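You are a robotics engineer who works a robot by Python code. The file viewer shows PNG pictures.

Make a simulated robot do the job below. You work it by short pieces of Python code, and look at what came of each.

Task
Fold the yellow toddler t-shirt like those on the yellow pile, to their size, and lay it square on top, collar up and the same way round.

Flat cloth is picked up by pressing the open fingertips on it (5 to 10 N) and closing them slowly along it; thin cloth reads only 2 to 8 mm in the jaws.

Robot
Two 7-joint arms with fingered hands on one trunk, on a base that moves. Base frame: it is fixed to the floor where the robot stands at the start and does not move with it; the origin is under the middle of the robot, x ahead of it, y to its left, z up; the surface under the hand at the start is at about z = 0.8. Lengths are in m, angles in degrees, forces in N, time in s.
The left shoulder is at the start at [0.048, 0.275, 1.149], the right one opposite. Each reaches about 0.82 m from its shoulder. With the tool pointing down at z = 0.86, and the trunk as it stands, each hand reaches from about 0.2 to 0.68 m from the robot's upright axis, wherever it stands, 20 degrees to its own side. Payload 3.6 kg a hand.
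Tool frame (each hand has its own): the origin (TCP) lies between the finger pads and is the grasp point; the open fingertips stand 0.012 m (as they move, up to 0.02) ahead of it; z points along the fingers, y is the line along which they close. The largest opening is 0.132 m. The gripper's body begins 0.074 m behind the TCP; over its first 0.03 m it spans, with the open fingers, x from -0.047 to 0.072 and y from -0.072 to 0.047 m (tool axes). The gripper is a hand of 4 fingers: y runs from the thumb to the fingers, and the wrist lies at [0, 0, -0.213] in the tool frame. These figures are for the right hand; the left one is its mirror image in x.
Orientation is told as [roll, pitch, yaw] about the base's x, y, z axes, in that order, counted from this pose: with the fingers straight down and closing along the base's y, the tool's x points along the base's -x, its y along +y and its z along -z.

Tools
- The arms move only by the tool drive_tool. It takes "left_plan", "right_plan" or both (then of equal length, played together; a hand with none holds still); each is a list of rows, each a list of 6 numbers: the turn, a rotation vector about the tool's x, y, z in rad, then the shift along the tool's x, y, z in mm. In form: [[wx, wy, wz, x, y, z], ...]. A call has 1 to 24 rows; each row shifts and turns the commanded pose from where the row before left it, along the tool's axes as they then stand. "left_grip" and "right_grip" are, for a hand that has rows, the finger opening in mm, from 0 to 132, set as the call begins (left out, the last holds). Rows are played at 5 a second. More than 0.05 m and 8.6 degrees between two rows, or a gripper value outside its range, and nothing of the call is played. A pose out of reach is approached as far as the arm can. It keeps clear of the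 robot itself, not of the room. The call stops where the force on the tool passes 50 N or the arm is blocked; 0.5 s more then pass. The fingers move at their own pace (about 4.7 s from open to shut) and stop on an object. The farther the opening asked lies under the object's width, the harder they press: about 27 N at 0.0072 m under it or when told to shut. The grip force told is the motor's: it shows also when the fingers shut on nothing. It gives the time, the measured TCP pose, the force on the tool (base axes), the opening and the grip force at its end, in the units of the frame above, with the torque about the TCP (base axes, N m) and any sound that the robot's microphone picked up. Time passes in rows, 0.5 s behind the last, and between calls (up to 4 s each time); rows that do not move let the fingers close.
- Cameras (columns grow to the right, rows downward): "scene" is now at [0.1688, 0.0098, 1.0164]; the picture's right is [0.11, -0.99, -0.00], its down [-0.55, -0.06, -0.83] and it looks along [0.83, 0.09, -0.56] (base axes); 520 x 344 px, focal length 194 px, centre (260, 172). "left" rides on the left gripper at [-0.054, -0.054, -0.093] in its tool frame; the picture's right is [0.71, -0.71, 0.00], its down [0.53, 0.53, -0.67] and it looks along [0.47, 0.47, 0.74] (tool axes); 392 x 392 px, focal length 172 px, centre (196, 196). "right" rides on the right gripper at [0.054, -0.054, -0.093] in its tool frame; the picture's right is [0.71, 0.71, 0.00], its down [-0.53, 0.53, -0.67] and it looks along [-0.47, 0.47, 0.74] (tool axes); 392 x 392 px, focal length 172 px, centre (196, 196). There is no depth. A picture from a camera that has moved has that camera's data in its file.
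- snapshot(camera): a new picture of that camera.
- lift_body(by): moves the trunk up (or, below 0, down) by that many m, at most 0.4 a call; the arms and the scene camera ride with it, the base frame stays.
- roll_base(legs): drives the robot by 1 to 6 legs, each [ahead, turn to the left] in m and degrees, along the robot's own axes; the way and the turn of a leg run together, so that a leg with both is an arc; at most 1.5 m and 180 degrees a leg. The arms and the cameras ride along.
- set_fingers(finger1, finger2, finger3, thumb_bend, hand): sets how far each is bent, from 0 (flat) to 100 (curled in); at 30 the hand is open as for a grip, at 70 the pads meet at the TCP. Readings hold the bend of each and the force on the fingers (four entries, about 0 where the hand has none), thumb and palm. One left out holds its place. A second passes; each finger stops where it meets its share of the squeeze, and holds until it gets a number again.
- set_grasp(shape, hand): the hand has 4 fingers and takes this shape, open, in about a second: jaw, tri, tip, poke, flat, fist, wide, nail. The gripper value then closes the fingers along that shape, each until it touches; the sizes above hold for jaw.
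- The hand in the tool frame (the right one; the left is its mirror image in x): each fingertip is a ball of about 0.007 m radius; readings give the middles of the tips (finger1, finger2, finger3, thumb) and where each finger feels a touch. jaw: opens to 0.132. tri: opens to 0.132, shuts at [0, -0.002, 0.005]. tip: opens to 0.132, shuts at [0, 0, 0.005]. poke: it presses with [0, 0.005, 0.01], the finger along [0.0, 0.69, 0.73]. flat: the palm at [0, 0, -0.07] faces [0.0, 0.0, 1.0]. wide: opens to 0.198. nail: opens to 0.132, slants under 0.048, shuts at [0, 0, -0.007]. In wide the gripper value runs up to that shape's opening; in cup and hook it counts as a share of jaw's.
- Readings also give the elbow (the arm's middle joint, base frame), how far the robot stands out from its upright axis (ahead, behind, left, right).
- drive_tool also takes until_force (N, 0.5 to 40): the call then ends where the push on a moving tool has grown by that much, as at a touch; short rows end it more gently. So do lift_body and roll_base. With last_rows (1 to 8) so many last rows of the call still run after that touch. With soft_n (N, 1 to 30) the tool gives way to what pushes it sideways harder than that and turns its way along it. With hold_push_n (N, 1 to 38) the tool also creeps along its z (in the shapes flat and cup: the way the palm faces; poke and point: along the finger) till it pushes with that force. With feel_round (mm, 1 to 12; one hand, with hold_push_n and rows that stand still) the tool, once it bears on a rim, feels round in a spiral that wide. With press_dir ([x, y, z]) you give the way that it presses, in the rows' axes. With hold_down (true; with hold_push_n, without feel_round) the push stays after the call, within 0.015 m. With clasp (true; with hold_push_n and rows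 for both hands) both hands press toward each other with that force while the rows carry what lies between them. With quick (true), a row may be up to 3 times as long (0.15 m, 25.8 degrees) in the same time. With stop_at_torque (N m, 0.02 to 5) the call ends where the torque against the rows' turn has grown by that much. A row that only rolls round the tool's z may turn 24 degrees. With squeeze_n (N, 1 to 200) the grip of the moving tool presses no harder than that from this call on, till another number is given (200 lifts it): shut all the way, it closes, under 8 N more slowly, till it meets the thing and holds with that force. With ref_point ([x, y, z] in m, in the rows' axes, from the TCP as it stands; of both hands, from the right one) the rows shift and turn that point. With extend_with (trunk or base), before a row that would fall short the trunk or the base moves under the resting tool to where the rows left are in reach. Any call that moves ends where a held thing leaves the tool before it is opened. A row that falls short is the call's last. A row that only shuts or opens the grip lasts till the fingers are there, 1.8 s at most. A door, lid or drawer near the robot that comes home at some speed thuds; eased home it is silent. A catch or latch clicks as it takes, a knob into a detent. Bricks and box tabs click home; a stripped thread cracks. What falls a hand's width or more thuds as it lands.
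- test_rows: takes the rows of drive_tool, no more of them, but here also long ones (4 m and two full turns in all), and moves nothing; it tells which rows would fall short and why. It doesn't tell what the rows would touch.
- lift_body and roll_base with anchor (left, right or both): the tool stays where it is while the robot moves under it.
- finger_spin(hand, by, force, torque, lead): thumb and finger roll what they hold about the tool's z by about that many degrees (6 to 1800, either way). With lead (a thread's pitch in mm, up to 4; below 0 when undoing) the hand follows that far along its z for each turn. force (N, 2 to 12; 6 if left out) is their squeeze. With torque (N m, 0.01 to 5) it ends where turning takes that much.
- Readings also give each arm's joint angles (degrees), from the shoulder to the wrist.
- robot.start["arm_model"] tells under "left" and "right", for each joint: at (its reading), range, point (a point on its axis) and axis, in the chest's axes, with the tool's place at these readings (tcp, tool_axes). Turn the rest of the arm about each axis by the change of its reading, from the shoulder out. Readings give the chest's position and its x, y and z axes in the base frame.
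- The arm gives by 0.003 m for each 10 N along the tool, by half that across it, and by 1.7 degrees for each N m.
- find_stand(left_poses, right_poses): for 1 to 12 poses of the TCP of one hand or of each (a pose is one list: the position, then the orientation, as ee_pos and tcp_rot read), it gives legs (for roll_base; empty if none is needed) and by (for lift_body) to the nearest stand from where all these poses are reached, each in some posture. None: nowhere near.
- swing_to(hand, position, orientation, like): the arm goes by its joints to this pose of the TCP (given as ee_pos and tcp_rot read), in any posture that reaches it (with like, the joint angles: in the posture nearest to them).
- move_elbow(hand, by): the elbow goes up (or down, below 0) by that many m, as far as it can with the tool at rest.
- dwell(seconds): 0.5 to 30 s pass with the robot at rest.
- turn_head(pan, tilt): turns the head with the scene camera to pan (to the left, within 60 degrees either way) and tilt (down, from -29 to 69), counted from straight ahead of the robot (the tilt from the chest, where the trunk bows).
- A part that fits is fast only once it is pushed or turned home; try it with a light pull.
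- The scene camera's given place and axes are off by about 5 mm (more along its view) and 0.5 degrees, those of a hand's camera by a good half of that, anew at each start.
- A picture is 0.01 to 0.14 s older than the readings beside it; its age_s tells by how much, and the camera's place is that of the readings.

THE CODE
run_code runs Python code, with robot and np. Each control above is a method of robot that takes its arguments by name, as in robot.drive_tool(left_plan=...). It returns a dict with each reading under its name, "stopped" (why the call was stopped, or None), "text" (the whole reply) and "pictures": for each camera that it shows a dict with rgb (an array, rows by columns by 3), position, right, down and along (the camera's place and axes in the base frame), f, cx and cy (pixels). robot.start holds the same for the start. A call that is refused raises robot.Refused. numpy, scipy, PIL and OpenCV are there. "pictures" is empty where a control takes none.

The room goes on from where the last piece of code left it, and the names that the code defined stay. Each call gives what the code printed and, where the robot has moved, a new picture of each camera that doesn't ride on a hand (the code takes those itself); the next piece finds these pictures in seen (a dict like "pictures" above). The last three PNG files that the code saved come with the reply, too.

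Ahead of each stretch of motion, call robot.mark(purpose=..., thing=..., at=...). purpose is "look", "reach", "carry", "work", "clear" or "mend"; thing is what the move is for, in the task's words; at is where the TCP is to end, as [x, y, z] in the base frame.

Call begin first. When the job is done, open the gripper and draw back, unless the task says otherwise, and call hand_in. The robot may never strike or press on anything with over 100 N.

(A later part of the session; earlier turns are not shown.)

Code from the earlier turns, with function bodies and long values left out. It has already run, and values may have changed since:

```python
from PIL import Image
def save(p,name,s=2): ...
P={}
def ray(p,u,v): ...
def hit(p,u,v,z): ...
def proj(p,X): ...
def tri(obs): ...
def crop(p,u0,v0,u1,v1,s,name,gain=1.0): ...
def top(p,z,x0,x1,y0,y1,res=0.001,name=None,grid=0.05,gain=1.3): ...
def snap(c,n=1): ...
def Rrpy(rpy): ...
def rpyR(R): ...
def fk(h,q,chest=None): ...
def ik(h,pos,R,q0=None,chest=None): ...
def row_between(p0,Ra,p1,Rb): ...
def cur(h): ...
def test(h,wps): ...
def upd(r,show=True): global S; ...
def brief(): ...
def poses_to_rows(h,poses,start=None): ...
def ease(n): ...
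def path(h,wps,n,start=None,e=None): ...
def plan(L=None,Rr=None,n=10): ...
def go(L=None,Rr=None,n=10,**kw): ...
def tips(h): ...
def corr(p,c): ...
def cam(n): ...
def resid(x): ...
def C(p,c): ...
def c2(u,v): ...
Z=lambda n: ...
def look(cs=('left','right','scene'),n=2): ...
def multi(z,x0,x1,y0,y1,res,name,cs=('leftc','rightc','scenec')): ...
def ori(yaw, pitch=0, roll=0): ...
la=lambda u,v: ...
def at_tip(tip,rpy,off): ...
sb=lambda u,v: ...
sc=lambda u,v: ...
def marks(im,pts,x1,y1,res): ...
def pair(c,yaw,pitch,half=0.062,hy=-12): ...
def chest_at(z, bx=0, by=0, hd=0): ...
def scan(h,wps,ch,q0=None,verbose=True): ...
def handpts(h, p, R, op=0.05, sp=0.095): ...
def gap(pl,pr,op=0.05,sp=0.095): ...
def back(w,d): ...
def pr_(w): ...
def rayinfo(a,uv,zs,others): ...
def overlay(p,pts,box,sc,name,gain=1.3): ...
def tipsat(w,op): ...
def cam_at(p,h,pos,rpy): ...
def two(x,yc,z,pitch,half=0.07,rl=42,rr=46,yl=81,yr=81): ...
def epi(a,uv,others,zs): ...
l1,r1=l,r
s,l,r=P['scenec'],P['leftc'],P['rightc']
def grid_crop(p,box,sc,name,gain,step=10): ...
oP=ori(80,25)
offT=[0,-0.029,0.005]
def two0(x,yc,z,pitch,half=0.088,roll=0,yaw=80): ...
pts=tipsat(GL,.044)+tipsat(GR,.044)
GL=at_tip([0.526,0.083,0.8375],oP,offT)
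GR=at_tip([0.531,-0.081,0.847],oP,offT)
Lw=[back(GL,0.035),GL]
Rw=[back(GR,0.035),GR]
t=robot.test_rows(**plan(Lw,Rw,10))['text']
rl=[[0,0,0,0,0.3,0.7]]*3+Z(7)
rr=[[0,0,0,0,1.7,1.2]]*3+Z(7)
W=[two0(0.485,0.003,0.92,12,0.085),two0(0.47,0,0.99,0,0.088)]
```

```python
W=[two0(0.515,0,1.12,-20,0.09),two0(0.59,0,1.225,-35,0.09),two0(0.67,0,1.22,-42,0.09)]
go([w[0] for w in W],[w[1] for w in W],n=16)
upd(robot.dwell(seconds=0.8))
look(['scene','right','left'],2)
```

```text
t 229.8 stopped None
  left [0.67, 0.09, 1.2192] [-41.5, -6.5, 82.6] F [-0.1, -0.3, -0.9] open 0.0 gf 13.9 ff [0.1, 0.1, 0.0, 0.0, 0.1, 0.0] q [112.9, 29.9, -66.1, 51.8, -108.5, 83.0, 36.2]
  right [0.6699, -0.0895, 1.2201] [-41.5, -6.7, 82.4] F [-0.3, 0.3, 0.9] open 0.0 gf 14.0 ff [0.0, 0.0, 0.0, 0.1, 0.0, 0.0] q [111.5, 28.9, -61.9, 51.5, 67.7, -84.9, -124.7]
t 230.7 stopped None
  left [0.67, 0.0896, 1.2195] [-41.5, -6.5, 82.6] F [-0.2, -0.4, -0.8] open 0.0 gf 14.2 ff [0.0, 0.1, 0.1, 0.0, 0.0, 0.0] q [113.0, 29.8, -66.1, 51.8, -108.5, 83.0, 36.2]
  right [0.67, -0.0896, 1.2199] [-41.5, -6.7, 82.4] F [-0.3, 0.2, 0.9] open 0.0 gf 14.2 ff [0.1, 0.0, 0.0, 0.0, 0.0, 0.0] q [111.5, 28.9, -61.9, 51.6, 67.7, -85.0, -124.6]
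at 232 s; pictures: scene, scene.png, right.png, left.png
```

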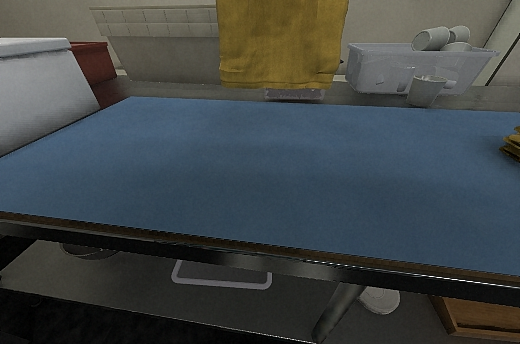

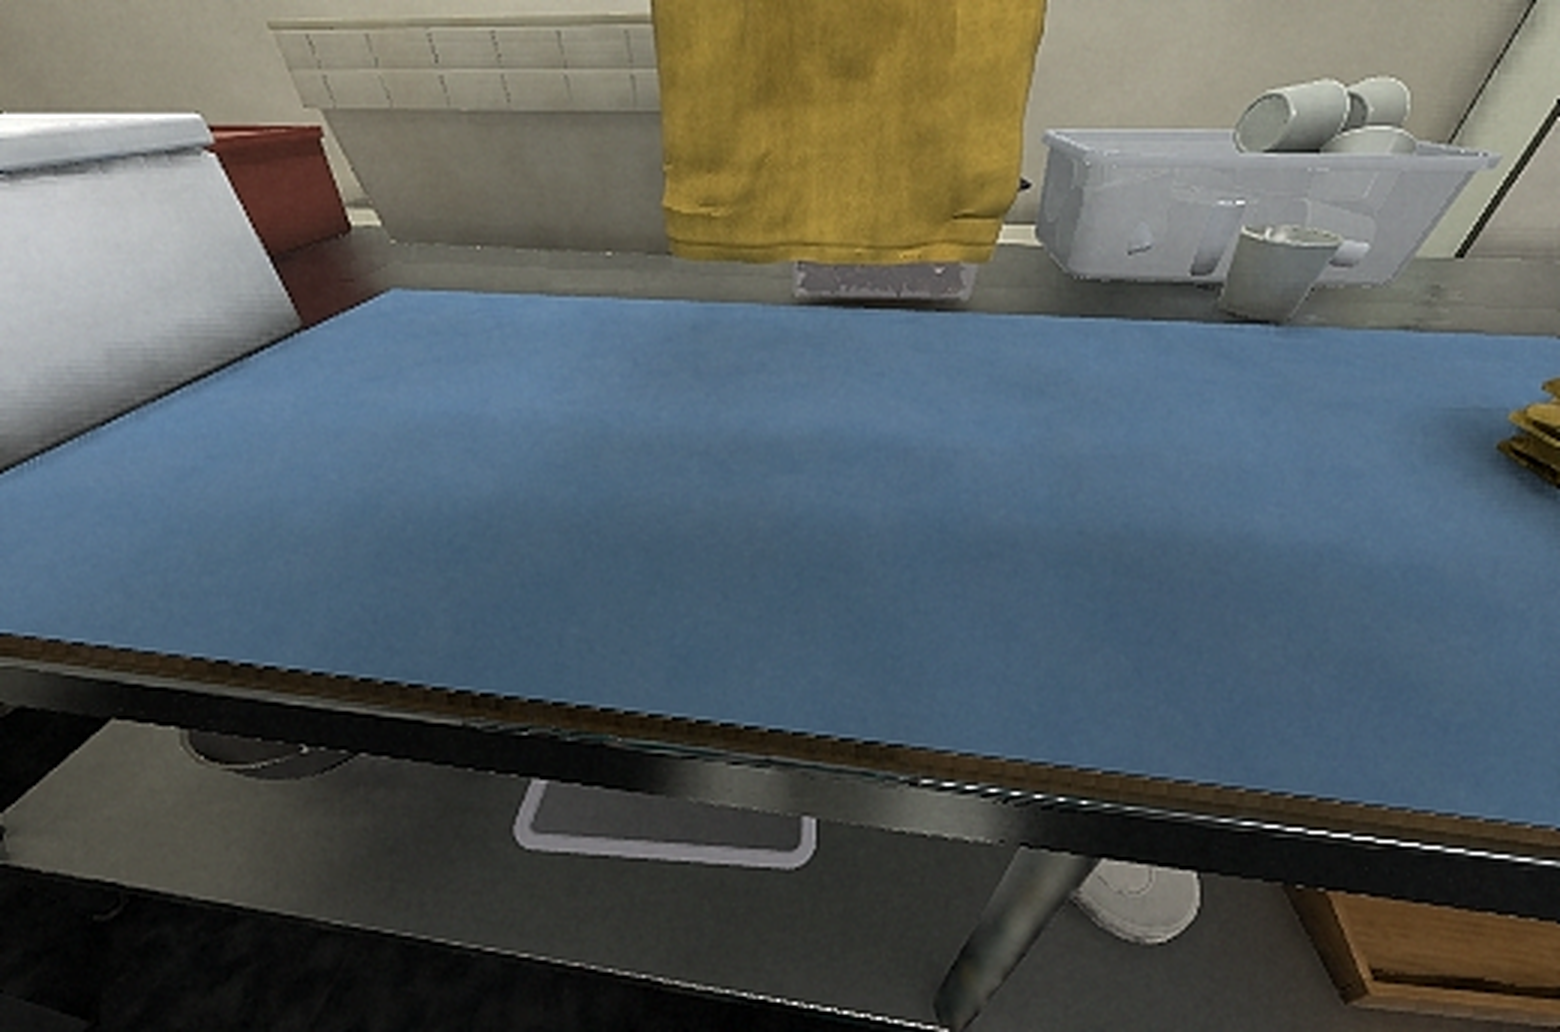

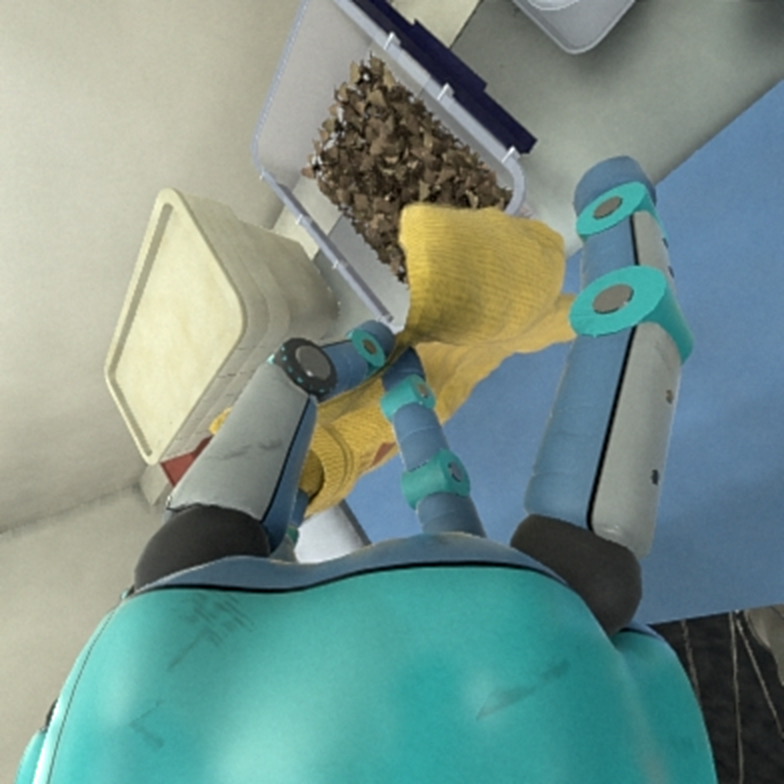

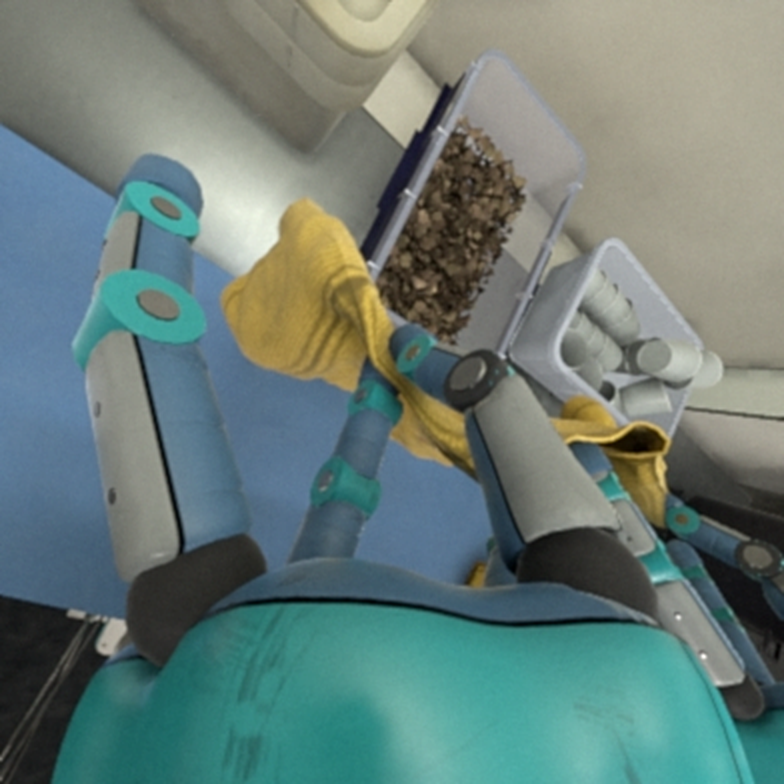

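```python
s=P['scenec']
o,d=ray(s,277,87);print('hem z at x=.68',o+d*(0.68-o[0])/d[0])
W=[two0(0.668,0,1.187,-42,0.09),two0(0.635,0,1.15,-42,0.09),two0(0.54,0,1.055,-40,0.09),two0(0.415,0,0.93,-33,0.09),two0(0.312,0,0.838,-25,0.09)]
Lw=[w[0] for w in W];Rw=[w[1] for w in W]
t=robot.test_rows(**plan(Lw,Rw,24))['text'];print(t)
if t.startswith('every'):
    go(Lw,Rw,n=24)
    look(['scene','right','left'],2)
```

```text
hem z at x=.68 [6.80000000e-01 6.14602364e-04 8.68130640e-01]
every row is in reach
left fingertips at the last pose, as now bent (base frame): [[0.326, 0.167, 0.84], [0.313, 0.092, 0.829], [0.302, 0.018, 0.828], [0.322, 0.09, 0.834]]
right fingertips at the last pose, as now bent (base frame): [[0.303, -0.164, 0.828], [0.313, -0.09, 0.827], [0.326, -0.016, 0.839], [0.323, -0.092, 0.833]]
t 239.4 stopped None
  left [0.3116, 0.0918, 0.838] [-24.7, -4.2, 80.7] F [0.0, -0.5, -0.1] open 0.0 gf 14.2 ff [0.0, 0.1, 0.0, 0.0, 0.0, 0.0] q [75.8, 32.4, -86.4, 138.0, -132.0, 99.4, 109.9]
  right [0.3133, -0.0911, 0.8382] [-24.8, -4.2, 81.0] F [0.2, 0.3, 0.9] open 0.0 gf 14.3 ff [0.1, 0.1, 0.1, 0.1, 0.0, 0.1] q [74.1, 32.2, -84.9, 137.7, 47.3, -100.9, -51.5]
at 240 s; pictures: scene, scene.png, right.png, left.png
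```

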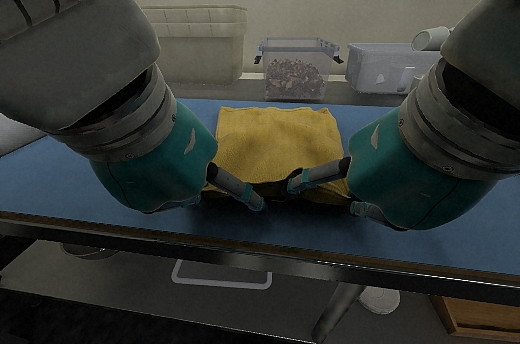

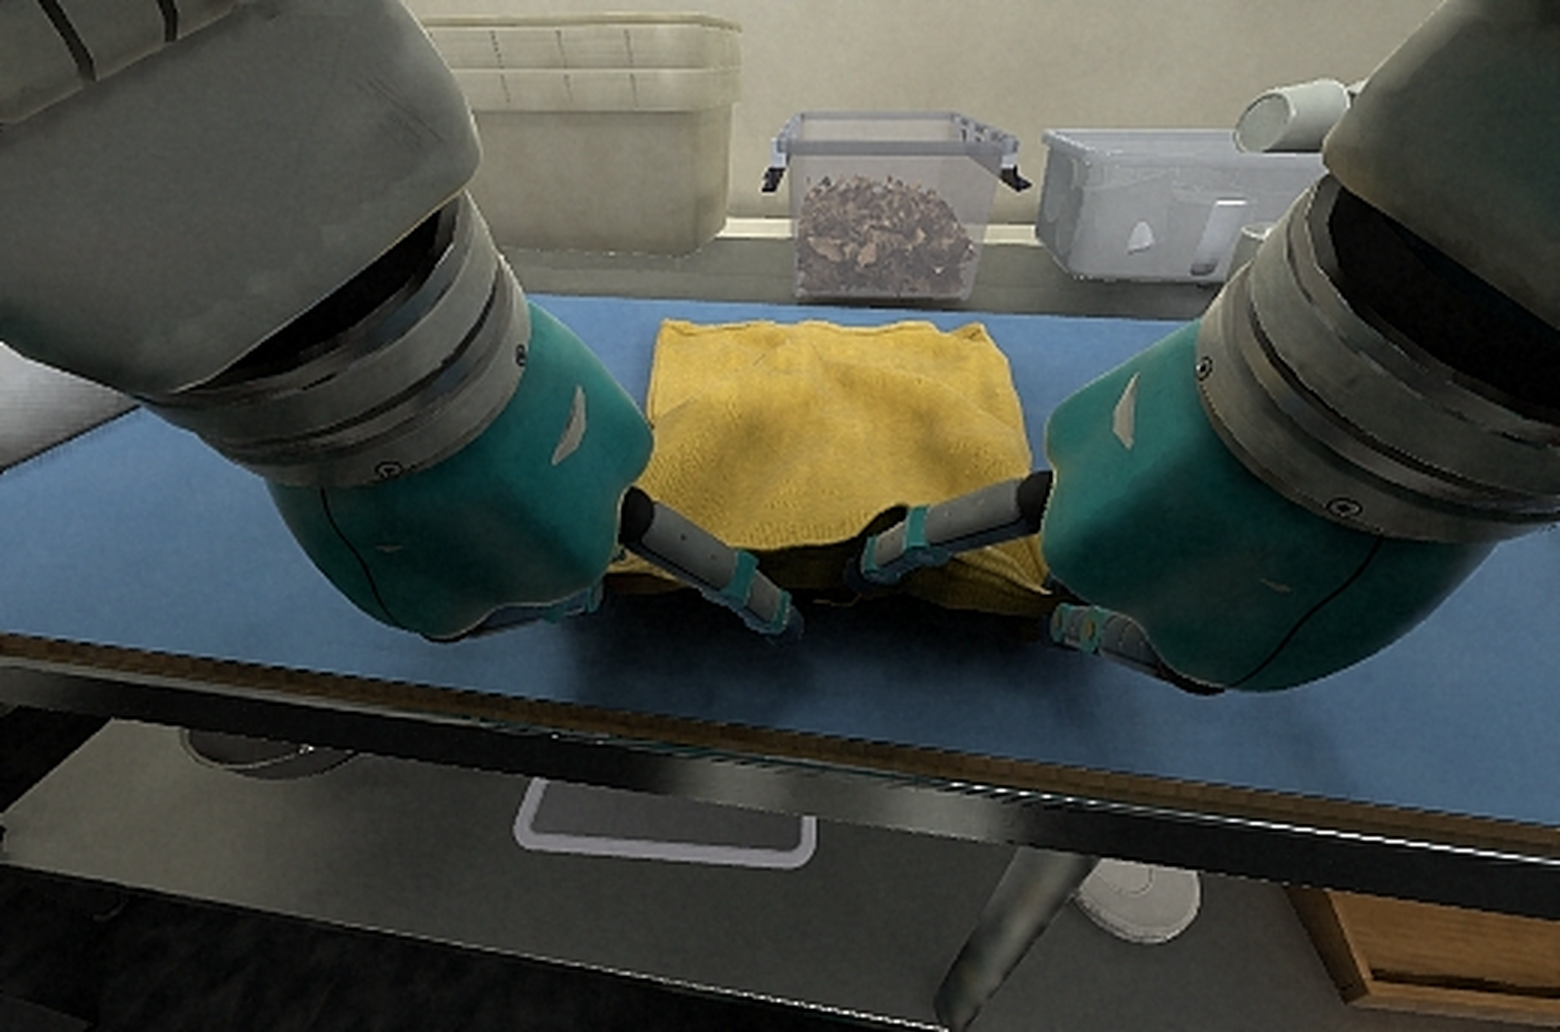

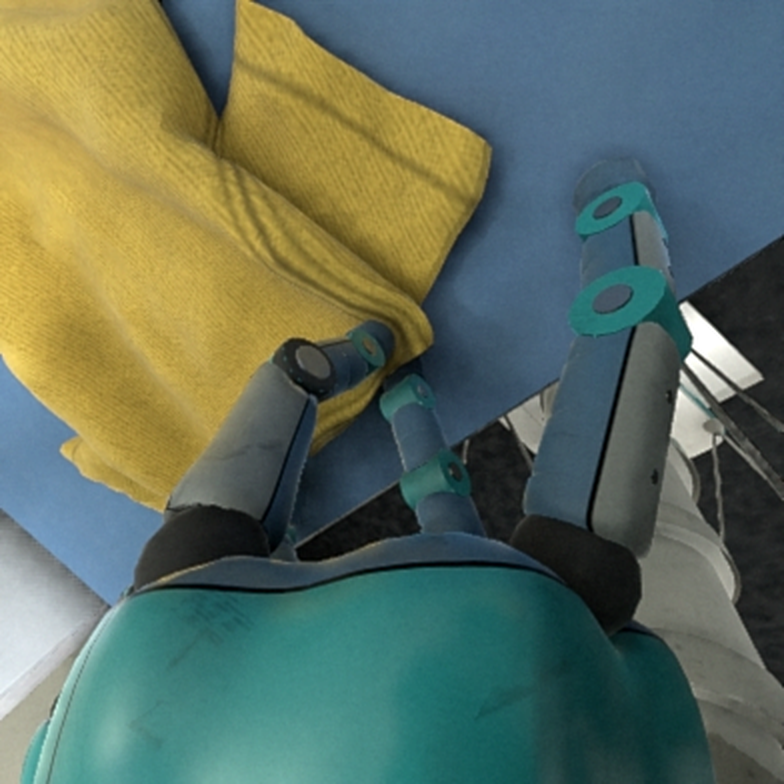

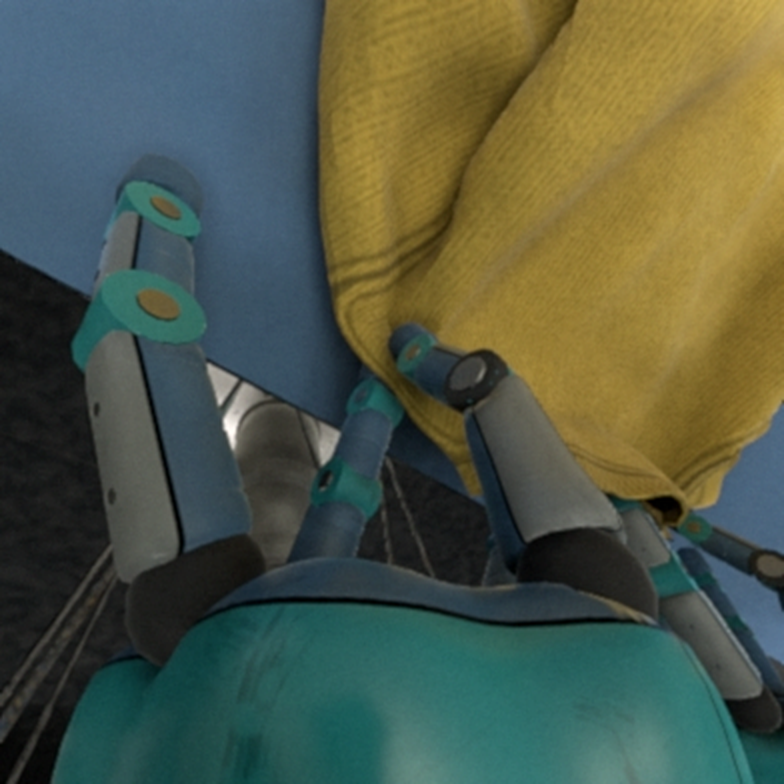

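```python
robot.mark(purpose="reach",thing="yellow t-shirt: sleeves",at=[0.42,-0.19,0.98])
Lw=[[0.30,0.098,0.875]+ori(82,-20,-3),[0.34,0.15,0.95]+ori(115,-14,-8),[0.42,0.19,0.99]+ori(160,-14,-14)]
Rw=[[0.30,-0.098,0.875]+ori(78,-20,3),[0.34,-0.15,0.95]+ori(55,-14,8),[0.42,-0.19,0.99]+ori(20,-14,14)]
print(min(gap(a,b,0.04,0.095) for a,b in zip(path('left',Lw,20),path('right',Rw,20))))
t=robot.test_rows(**plan(Lw,Rw,20))['text'];print(t[:300])
if t.startswith('every'):
    upd(robot.drive_tool(left_plan=Z(2),right_plan=Z(2),left_grip=24,right_grip=24))
    go(Lw,Rw,n=20,left_grip=40,right_grip=40)
    look(['scene','right','left'],3)
```

```text
0.011493465288288216
every row is in reach
left fingertips at the last pose, as now bent (base frame): [[0.353, 0.214, 0.963], [0.421, 0.186, 0.983], [0.488, 0.164, 1.009], [0.425, 0.195, 0.981]]
right fingertips at the last pose, as now bent (base frame): [[0.354, -0.213, 0.962], [0.42, -0.184, 0.981], [0.488, -0.163, 
t 241.5 stopped None
  left [0.3118, 0.092, 0.8382] [-24.6, -4.2, 80.7] F [-0.2, -0.4, -0.1] open 0.0244 gf 0.0 ff [0.1, 0.0, 0.1, 0.1, 0.0, 0.1] q [75.8, 32.5, -86.4, 138.0, -131.9, 99.3, 109.8]
  right [0.3134, -0.0911, 0.8382] [-24.8, -4.1, 81.0] F [0.0, 0.3, 0.8] open 0.0244 gf 0.1 ff [0.0, 0.0, 0.0, 0.0, 0.1, 0.0] q [74.1, 32.2, -84.8, 137.6, 47.4, -100.9, -51.6]
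t 246.0 stopped None
  left [0.4201, 0.19, 0.9899] [8.2, 17.8, 159.6] F [-0.3, -0.4, -0.3] open 0.0396 gf 0.1 ff [0.0, 0.0, 0.0, 0.0, 0.0, 0.0] q [70.7, 65.5, -48.4, 125.0, -92.0, 84.8, 142.3]
  right [0.4195, -0.1901, 0.9896] [8.4, -18.1, 20.6] F [-0.2, 0.0, 0.4] open 0.0396 gf 0.0 ff [0.0, 0.0, 0.1, 0.1, 0.1, 0.1] q [69.6, 65.3, -47.3, 125.2, 87.7, -85.1, -38.1]
at 246 s; pictures: scene, scene.png, right.png, left.png
```

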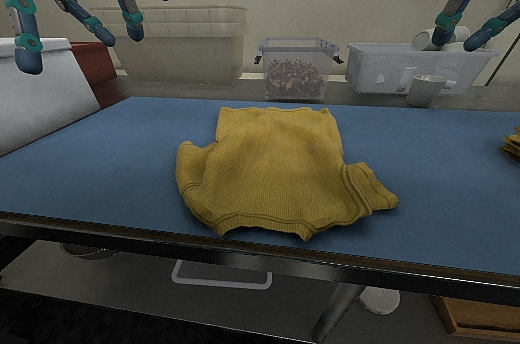

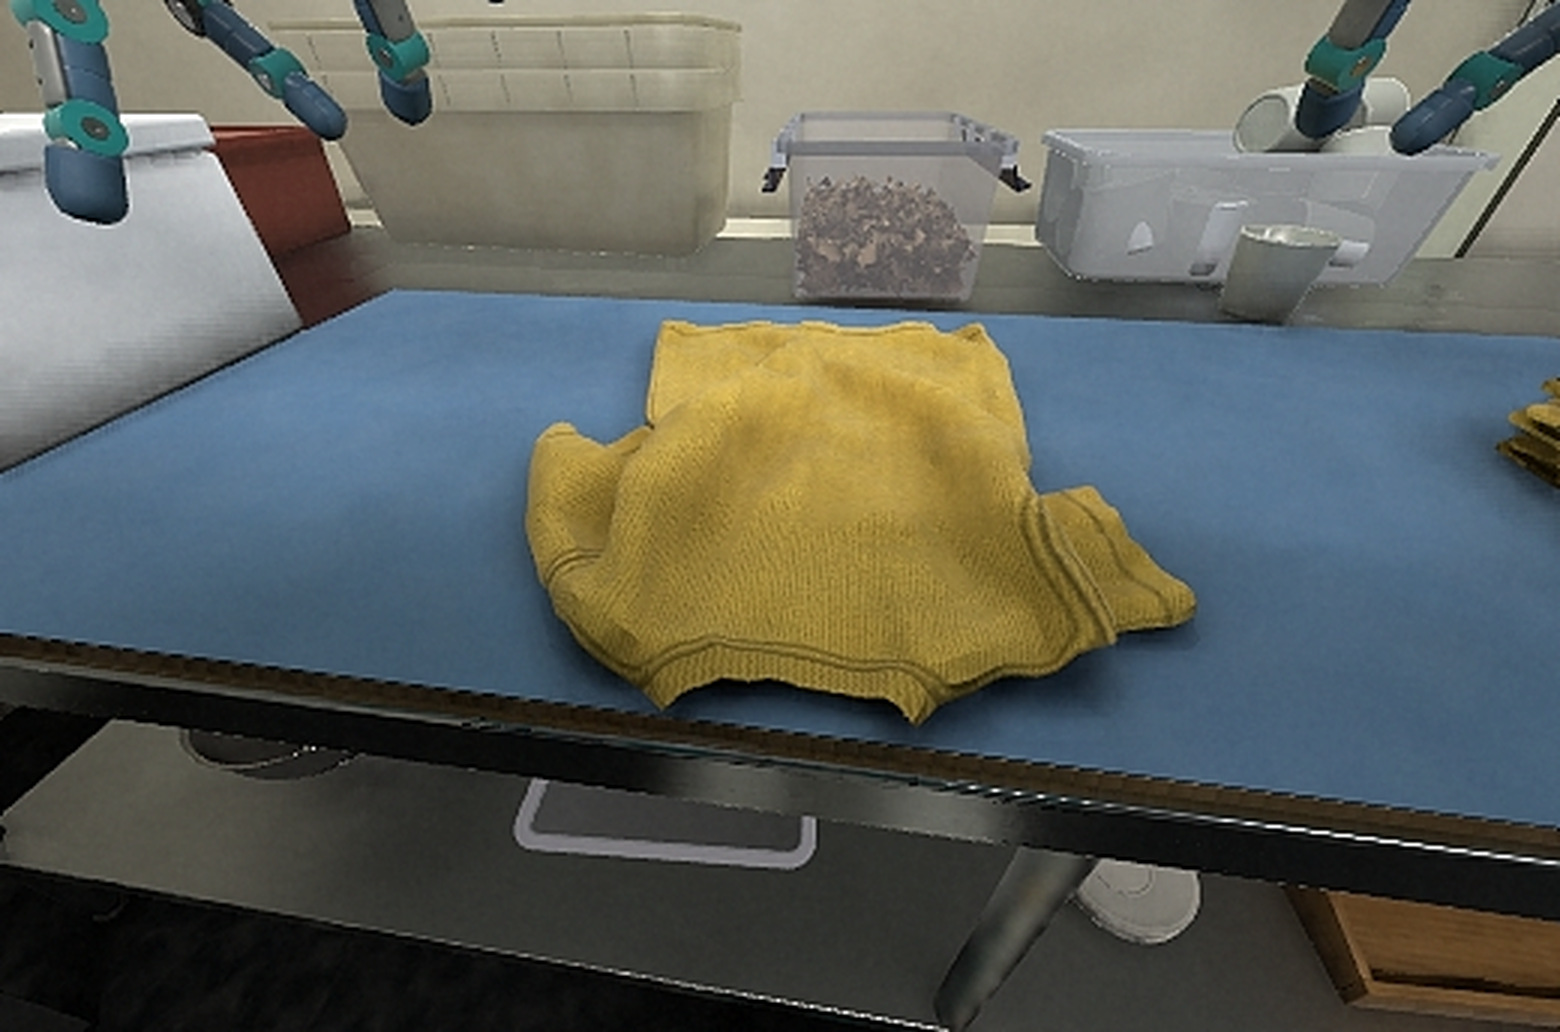

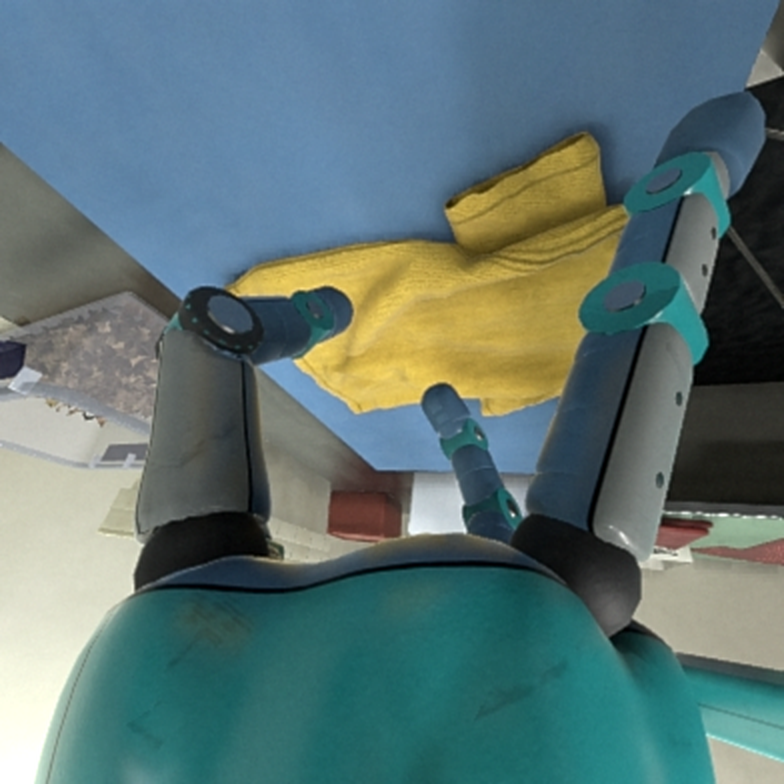

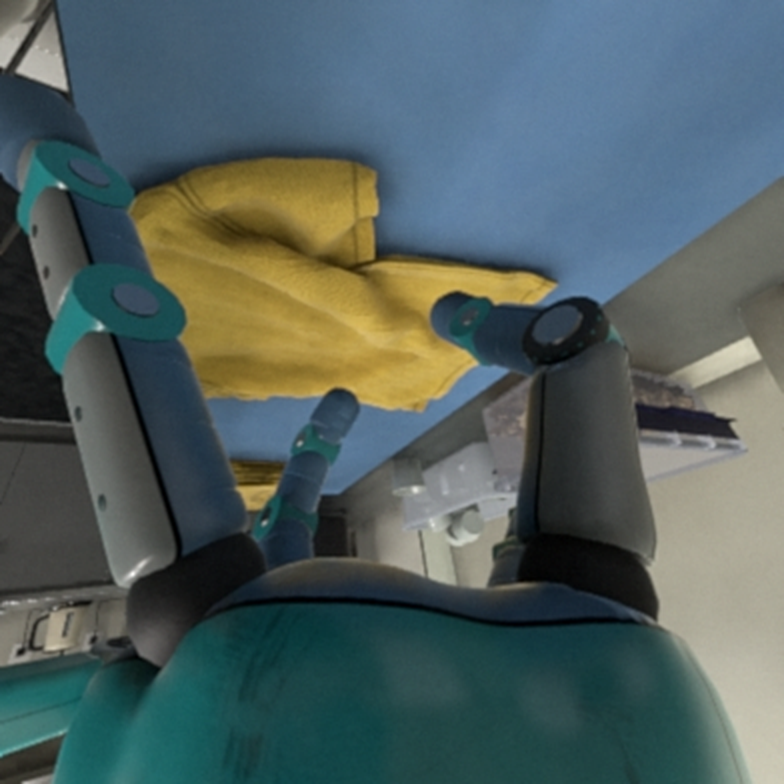

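```python
s,l,r=P['scenec'],P['leftc'],P['rightc']
a=top(l,0.816,0.26,0.72,-0.02,0.27,0.0007,None,gain=1.5);b=top(r,0.816,0.26,0.72,-0.27,0.02,0.0007,None)
Image.fromarray(np.hstack([a,b])).save('a.png')
top(s,0.816,0.26,0.72,-0.27,0.27,0.0007,'b.png',gain=1.7)
crop(l,55,65,200,165,7,'c.png',1.6)
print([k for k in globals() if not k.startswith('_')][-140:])
```

```text
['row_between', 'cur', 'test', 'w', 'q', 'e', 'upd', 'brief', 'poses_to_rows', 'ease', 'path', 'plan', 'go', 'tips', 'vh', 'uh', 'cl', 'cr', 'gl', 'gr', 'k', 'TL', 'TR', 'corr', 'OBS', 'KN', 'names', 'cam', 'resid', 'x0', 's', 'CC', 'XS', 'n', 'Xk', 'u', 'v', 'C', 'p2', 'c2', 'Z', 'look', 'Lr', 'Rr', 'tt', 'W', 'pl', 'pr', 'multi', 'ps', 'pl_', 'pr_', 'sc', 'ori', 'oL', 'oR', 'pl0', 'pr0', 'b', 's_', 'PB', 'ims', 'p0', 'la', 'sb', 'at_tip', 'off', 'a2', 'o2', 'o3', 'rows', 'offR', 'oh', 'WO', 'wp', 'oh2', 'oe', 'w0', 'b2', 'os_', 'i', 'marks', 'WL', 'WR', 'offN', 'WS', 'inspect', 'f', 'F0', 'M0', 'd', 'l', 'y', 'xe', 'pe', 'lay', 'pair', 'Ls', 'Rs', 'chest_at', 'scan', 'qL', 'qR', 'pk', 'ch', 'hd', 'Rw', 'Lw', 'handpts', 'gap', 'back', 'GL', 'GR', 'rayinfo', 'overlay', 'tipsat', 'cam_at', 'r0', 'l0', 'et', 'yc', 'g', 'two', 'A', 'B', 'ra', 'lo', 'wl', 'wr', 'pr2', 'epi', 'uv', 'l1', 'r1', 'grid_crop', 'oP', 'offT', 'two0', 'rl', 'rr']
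at 246 s; pictures: a.png, b.png, c.png
```

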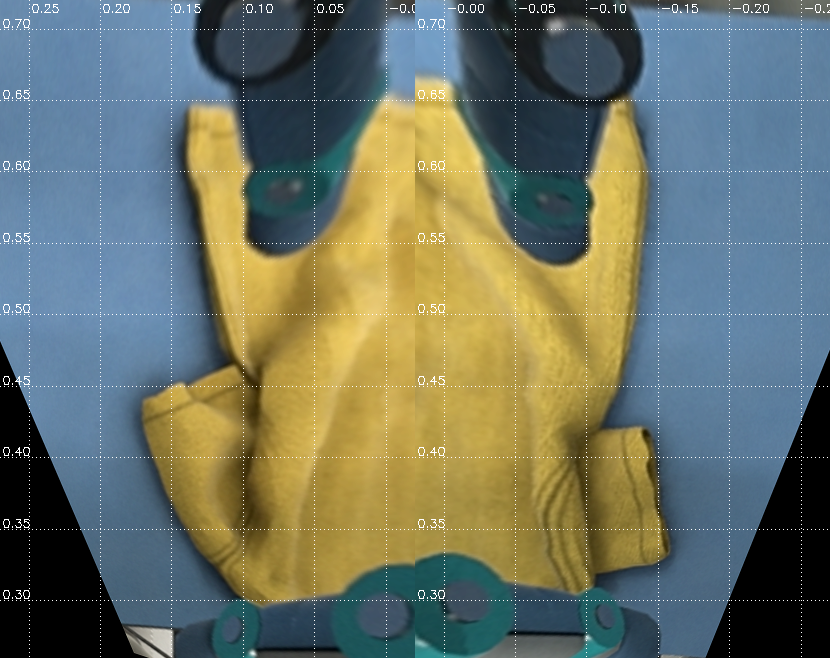

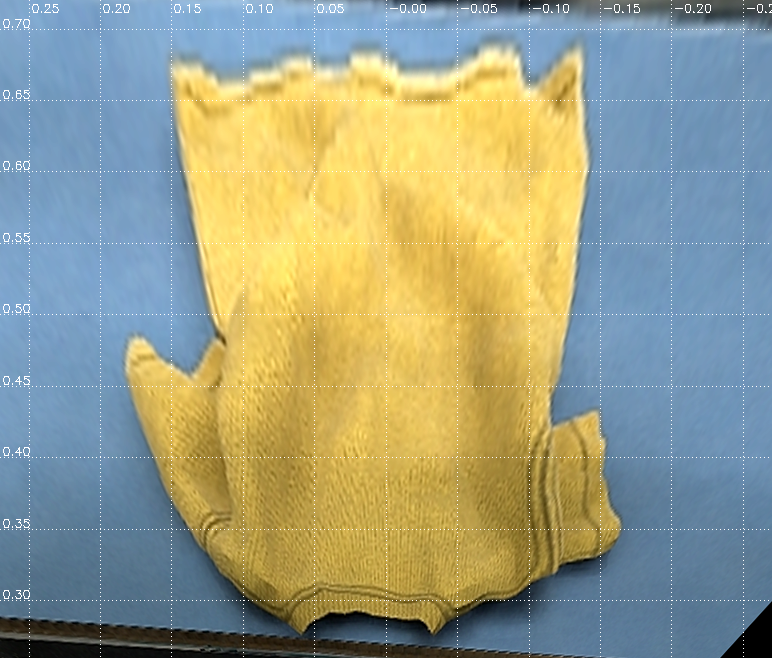

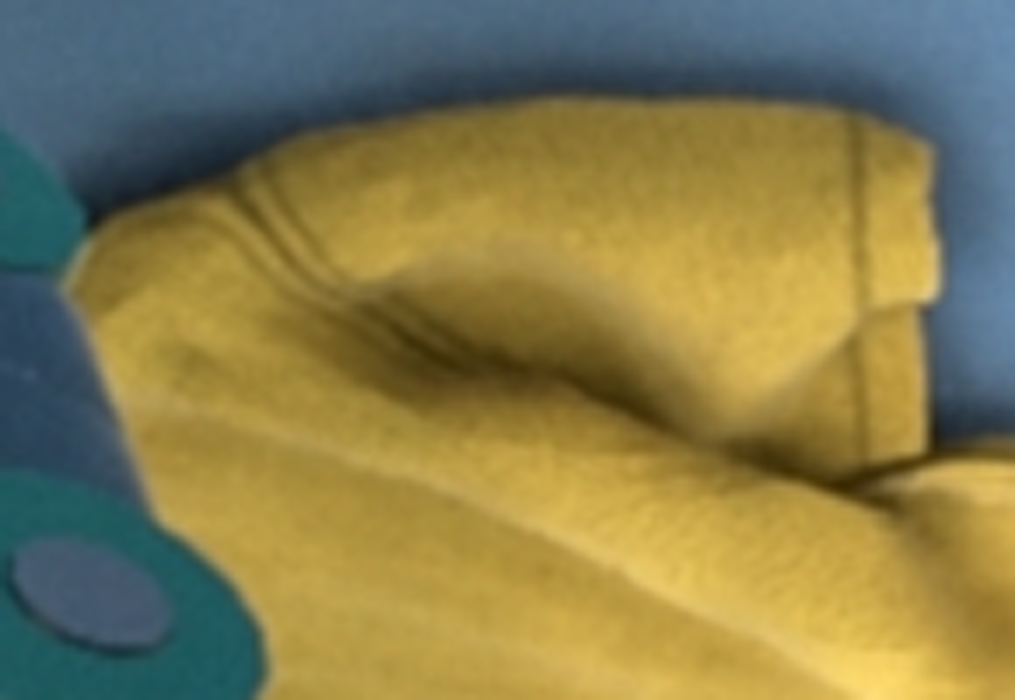

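```python
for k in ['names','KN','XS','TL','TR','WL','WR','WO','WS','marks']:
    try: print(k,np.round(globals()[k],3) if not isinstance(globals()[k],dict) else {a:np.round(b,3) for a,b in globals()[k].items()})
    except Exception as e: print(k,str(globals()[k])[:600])
print(P.keys())
p0=C(robot.start['pictures']['scene'],'scene')
top(p0,0.813,0.24,0.74,-0.3,0.3,0.0008,'a.png',gain=1.7)
print('R cuff top',tri([(s,398,203),(r,294,66)]),'R cuff bottom',tri([(s,363,162.5),(r,222,104)]))
print('L cuff top',tri([(s,181,143),(l,188.5,86)]),'L cuff mid',tri([(s,191.5,143.5),(l,189,108)]),'L cuff low',tri([(s,214,142),(l,188,129)]))
print('L hem',tri([(s,221,107),(l,278,142.5)]),'R hem',tri([(s,327,108.5),(r,114,144)]))
print('hump',[np.round(hit(s,265,123,z),3) for z in (0.82,0.83,0.84,0.85)])
```

```text
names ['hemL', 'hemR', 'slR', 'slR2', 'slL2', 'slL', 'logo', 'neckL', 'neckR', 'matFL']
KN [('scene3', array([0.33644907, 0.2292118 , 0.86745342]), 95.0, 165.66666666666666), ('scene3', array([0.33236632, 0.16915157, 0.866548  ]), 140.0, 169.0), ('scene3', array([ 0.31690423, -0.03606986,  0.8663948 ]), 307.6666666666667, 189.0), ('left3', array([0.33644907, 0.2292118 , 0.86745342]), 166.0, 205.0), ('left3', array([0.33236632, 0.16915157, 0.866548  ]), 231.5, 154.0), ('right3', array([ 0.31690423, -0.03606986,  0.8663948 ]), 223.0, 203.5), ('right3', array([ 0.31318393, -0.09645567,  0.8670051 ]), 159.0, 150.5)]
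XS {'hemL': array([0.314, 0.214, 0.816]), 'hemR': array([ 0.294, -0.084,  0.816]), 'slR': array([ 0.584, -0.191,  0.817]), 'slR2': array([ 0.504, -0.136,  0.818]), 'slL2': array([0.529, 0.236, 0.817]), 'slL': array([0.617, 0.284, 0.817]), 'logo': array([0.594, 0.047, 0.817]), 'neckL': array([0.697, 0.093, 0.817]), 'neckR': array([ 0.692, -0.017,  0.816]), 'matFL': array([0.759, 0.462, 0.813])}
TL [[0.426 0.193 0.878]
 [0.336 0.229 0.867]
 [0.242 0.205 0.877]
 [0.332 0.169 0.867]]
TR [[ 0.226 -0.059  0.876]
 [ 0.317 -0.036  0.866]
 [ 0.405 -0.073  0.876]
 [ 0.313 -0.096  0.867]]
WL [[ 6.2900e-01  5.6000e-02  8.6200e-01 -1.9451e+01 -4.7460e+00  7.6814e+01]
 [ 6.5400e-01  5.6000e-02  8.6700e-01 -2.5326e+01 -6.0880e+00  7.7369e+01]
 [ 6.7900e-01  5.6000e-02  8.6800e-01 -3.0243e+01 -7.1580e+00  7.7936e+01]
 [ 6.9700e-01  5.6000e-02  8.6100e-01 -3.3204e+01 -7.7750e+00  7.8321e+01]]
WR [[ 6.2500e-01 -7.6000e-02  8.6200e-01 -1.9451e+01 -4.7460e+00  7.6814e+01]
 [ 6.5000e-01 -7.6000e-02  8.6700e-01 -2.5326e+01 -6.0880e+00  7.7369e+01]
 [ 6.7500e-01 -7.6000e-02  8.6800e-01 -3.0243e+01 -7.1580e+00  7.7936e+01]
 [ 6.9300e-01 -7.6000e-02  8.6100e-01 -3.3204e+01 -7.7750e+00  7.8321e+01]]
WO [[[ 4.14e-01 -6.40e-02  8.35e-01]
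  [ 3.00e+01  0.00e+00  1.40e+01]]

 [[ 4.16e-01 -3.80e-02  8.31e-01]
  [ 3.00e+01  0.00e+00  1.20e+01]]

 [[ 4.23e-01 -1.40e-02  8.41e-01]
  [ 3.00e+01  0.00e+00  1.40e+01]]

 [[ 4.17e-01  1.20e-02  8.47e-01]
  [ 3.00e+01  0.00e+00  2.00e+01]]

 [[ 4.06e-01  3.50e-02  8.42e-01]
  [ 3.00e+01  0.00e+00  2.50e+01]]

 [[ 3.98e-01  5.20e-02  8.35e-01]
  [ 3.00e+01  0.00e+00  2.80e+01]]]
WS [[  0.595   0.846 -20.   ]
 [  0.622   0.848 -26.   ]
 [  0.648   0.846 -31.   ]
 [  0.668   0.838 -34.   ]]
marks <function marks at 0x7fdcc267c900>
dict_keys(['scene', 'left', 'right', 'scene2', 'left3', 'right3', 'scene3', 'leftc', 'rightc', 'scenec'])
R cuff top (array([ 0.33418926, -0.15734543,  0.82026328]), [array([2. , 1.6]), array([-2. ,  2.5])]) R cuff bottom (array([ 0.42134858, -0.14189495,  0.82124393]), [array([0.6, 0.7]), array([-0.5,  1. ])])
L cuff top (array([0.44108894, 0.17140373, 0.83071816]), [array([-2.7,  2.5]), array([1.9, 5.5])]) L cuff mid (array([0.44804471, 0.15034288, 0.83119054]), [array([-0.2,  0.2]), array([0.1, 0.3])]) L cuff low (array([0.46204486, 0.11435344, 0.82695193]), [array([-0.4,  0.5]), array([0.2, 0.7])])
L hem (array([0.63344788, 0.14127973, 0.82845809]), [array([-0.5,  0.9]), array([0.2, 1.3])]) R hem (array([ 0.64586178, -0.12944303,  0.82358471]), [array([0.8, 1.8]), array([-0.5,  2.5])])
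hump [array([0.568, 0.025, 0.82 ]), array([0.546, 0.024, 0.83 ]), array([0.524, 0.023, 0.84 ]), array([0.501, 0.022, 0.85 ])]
at 246 s; pictures: a.png
```

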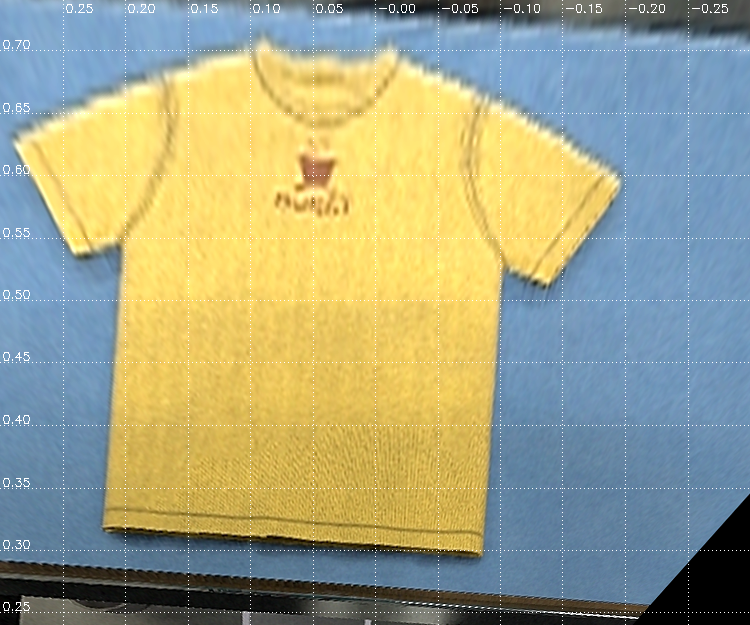

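```python
GL=[0.436,0.153,0.829]+ori(110,0,0);GR=[0.379,-0.141,0.829]+ori(10,0,0)
robot.mark(purpose="reach",thing="yellow t-shirt: both cuffs",at=[0.379,-0.141,0.822])
Lw=[[0.436,0.157,0.88]+ori(113,-1,-1),GL];Rw=[[0.381,-0.146,0.88]+ori(11,-1,1),GR]
t=robot.test_rows(**plan(Lw,Rw,12))['text'];print(t[:300])
if t.startswith('every'):
    go(Lw,Rw,n=12,left_grip=30,right_grip=30)
    upd(robot.drive_tool(left_plan=Z(5),right_plan=Z(5),hold_push_n=5))
    look(['scene','right','left'],2)
```

```text
every row is in reach
left fingertips at the last pose, as now bent (base frame): [[0.404, 0.241, 0.837], [0.411, 0.143, 0.824], [0.468, 0.064, 0.837], [0.462, 0.162, 0.824]]
right fingertips at the last pose, as now bent (base frame): [[0.288, -0.156, 0.834], [0.374, -0.114, 0.823], [0.473, -0.124,
t 248.9 stopped None
  left [0.4359, 0.1524, 0.8289] [-0.3, 0.2, 109.8] F [-0.4, -0.1, -0.3] open 0.0288 gf 0.1 ff [0.0, 0.0, 0.0, 0.0, 0.0, 0.0] q [69.0, 44.2, -68.6, 104.4, -103.0, 87.9, 92.3]
  right [0.3782, -0.1408, 0.8288] [0.3, 0.3, 9.8] F [0.2, -0.1, 0.1] open 0.0292 gf 0.0 ff [0.1, 0.1, 0.0, 0.0, 0.0, 0.1] q [65.8, 44.2, -67.5, 116.1, 74.9, -91.1, -17.2]
t 250.1 stopped None
  left [0.4356, 0.1522, 0.8215] [-0.2, 0.3, 109.8] F [-1.2, -0.1, 5.0] open 0.03 gf 0.2 ff [0.0, 0.0, 0.1, 0.0, 0.1, 0.0] q [68.3, 43.8, -69.0, 104.0, -103.9, 87.2, 92.1]
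  right [0.3784, -0.1398, 0.8231] [0.4, 0.0, 9.8] F [0.1, 0.4, 4.1] open 0.0304 gf 0.1 ff [0.0, 0.0, 0.0, 0.1, 0.0, 0.1] q [65.3, 43.9, -67.9, 115.7, 73.9, -90.5, -17.4]
at 250 s; pictures: scene, scene.png, right.png, left.png
```

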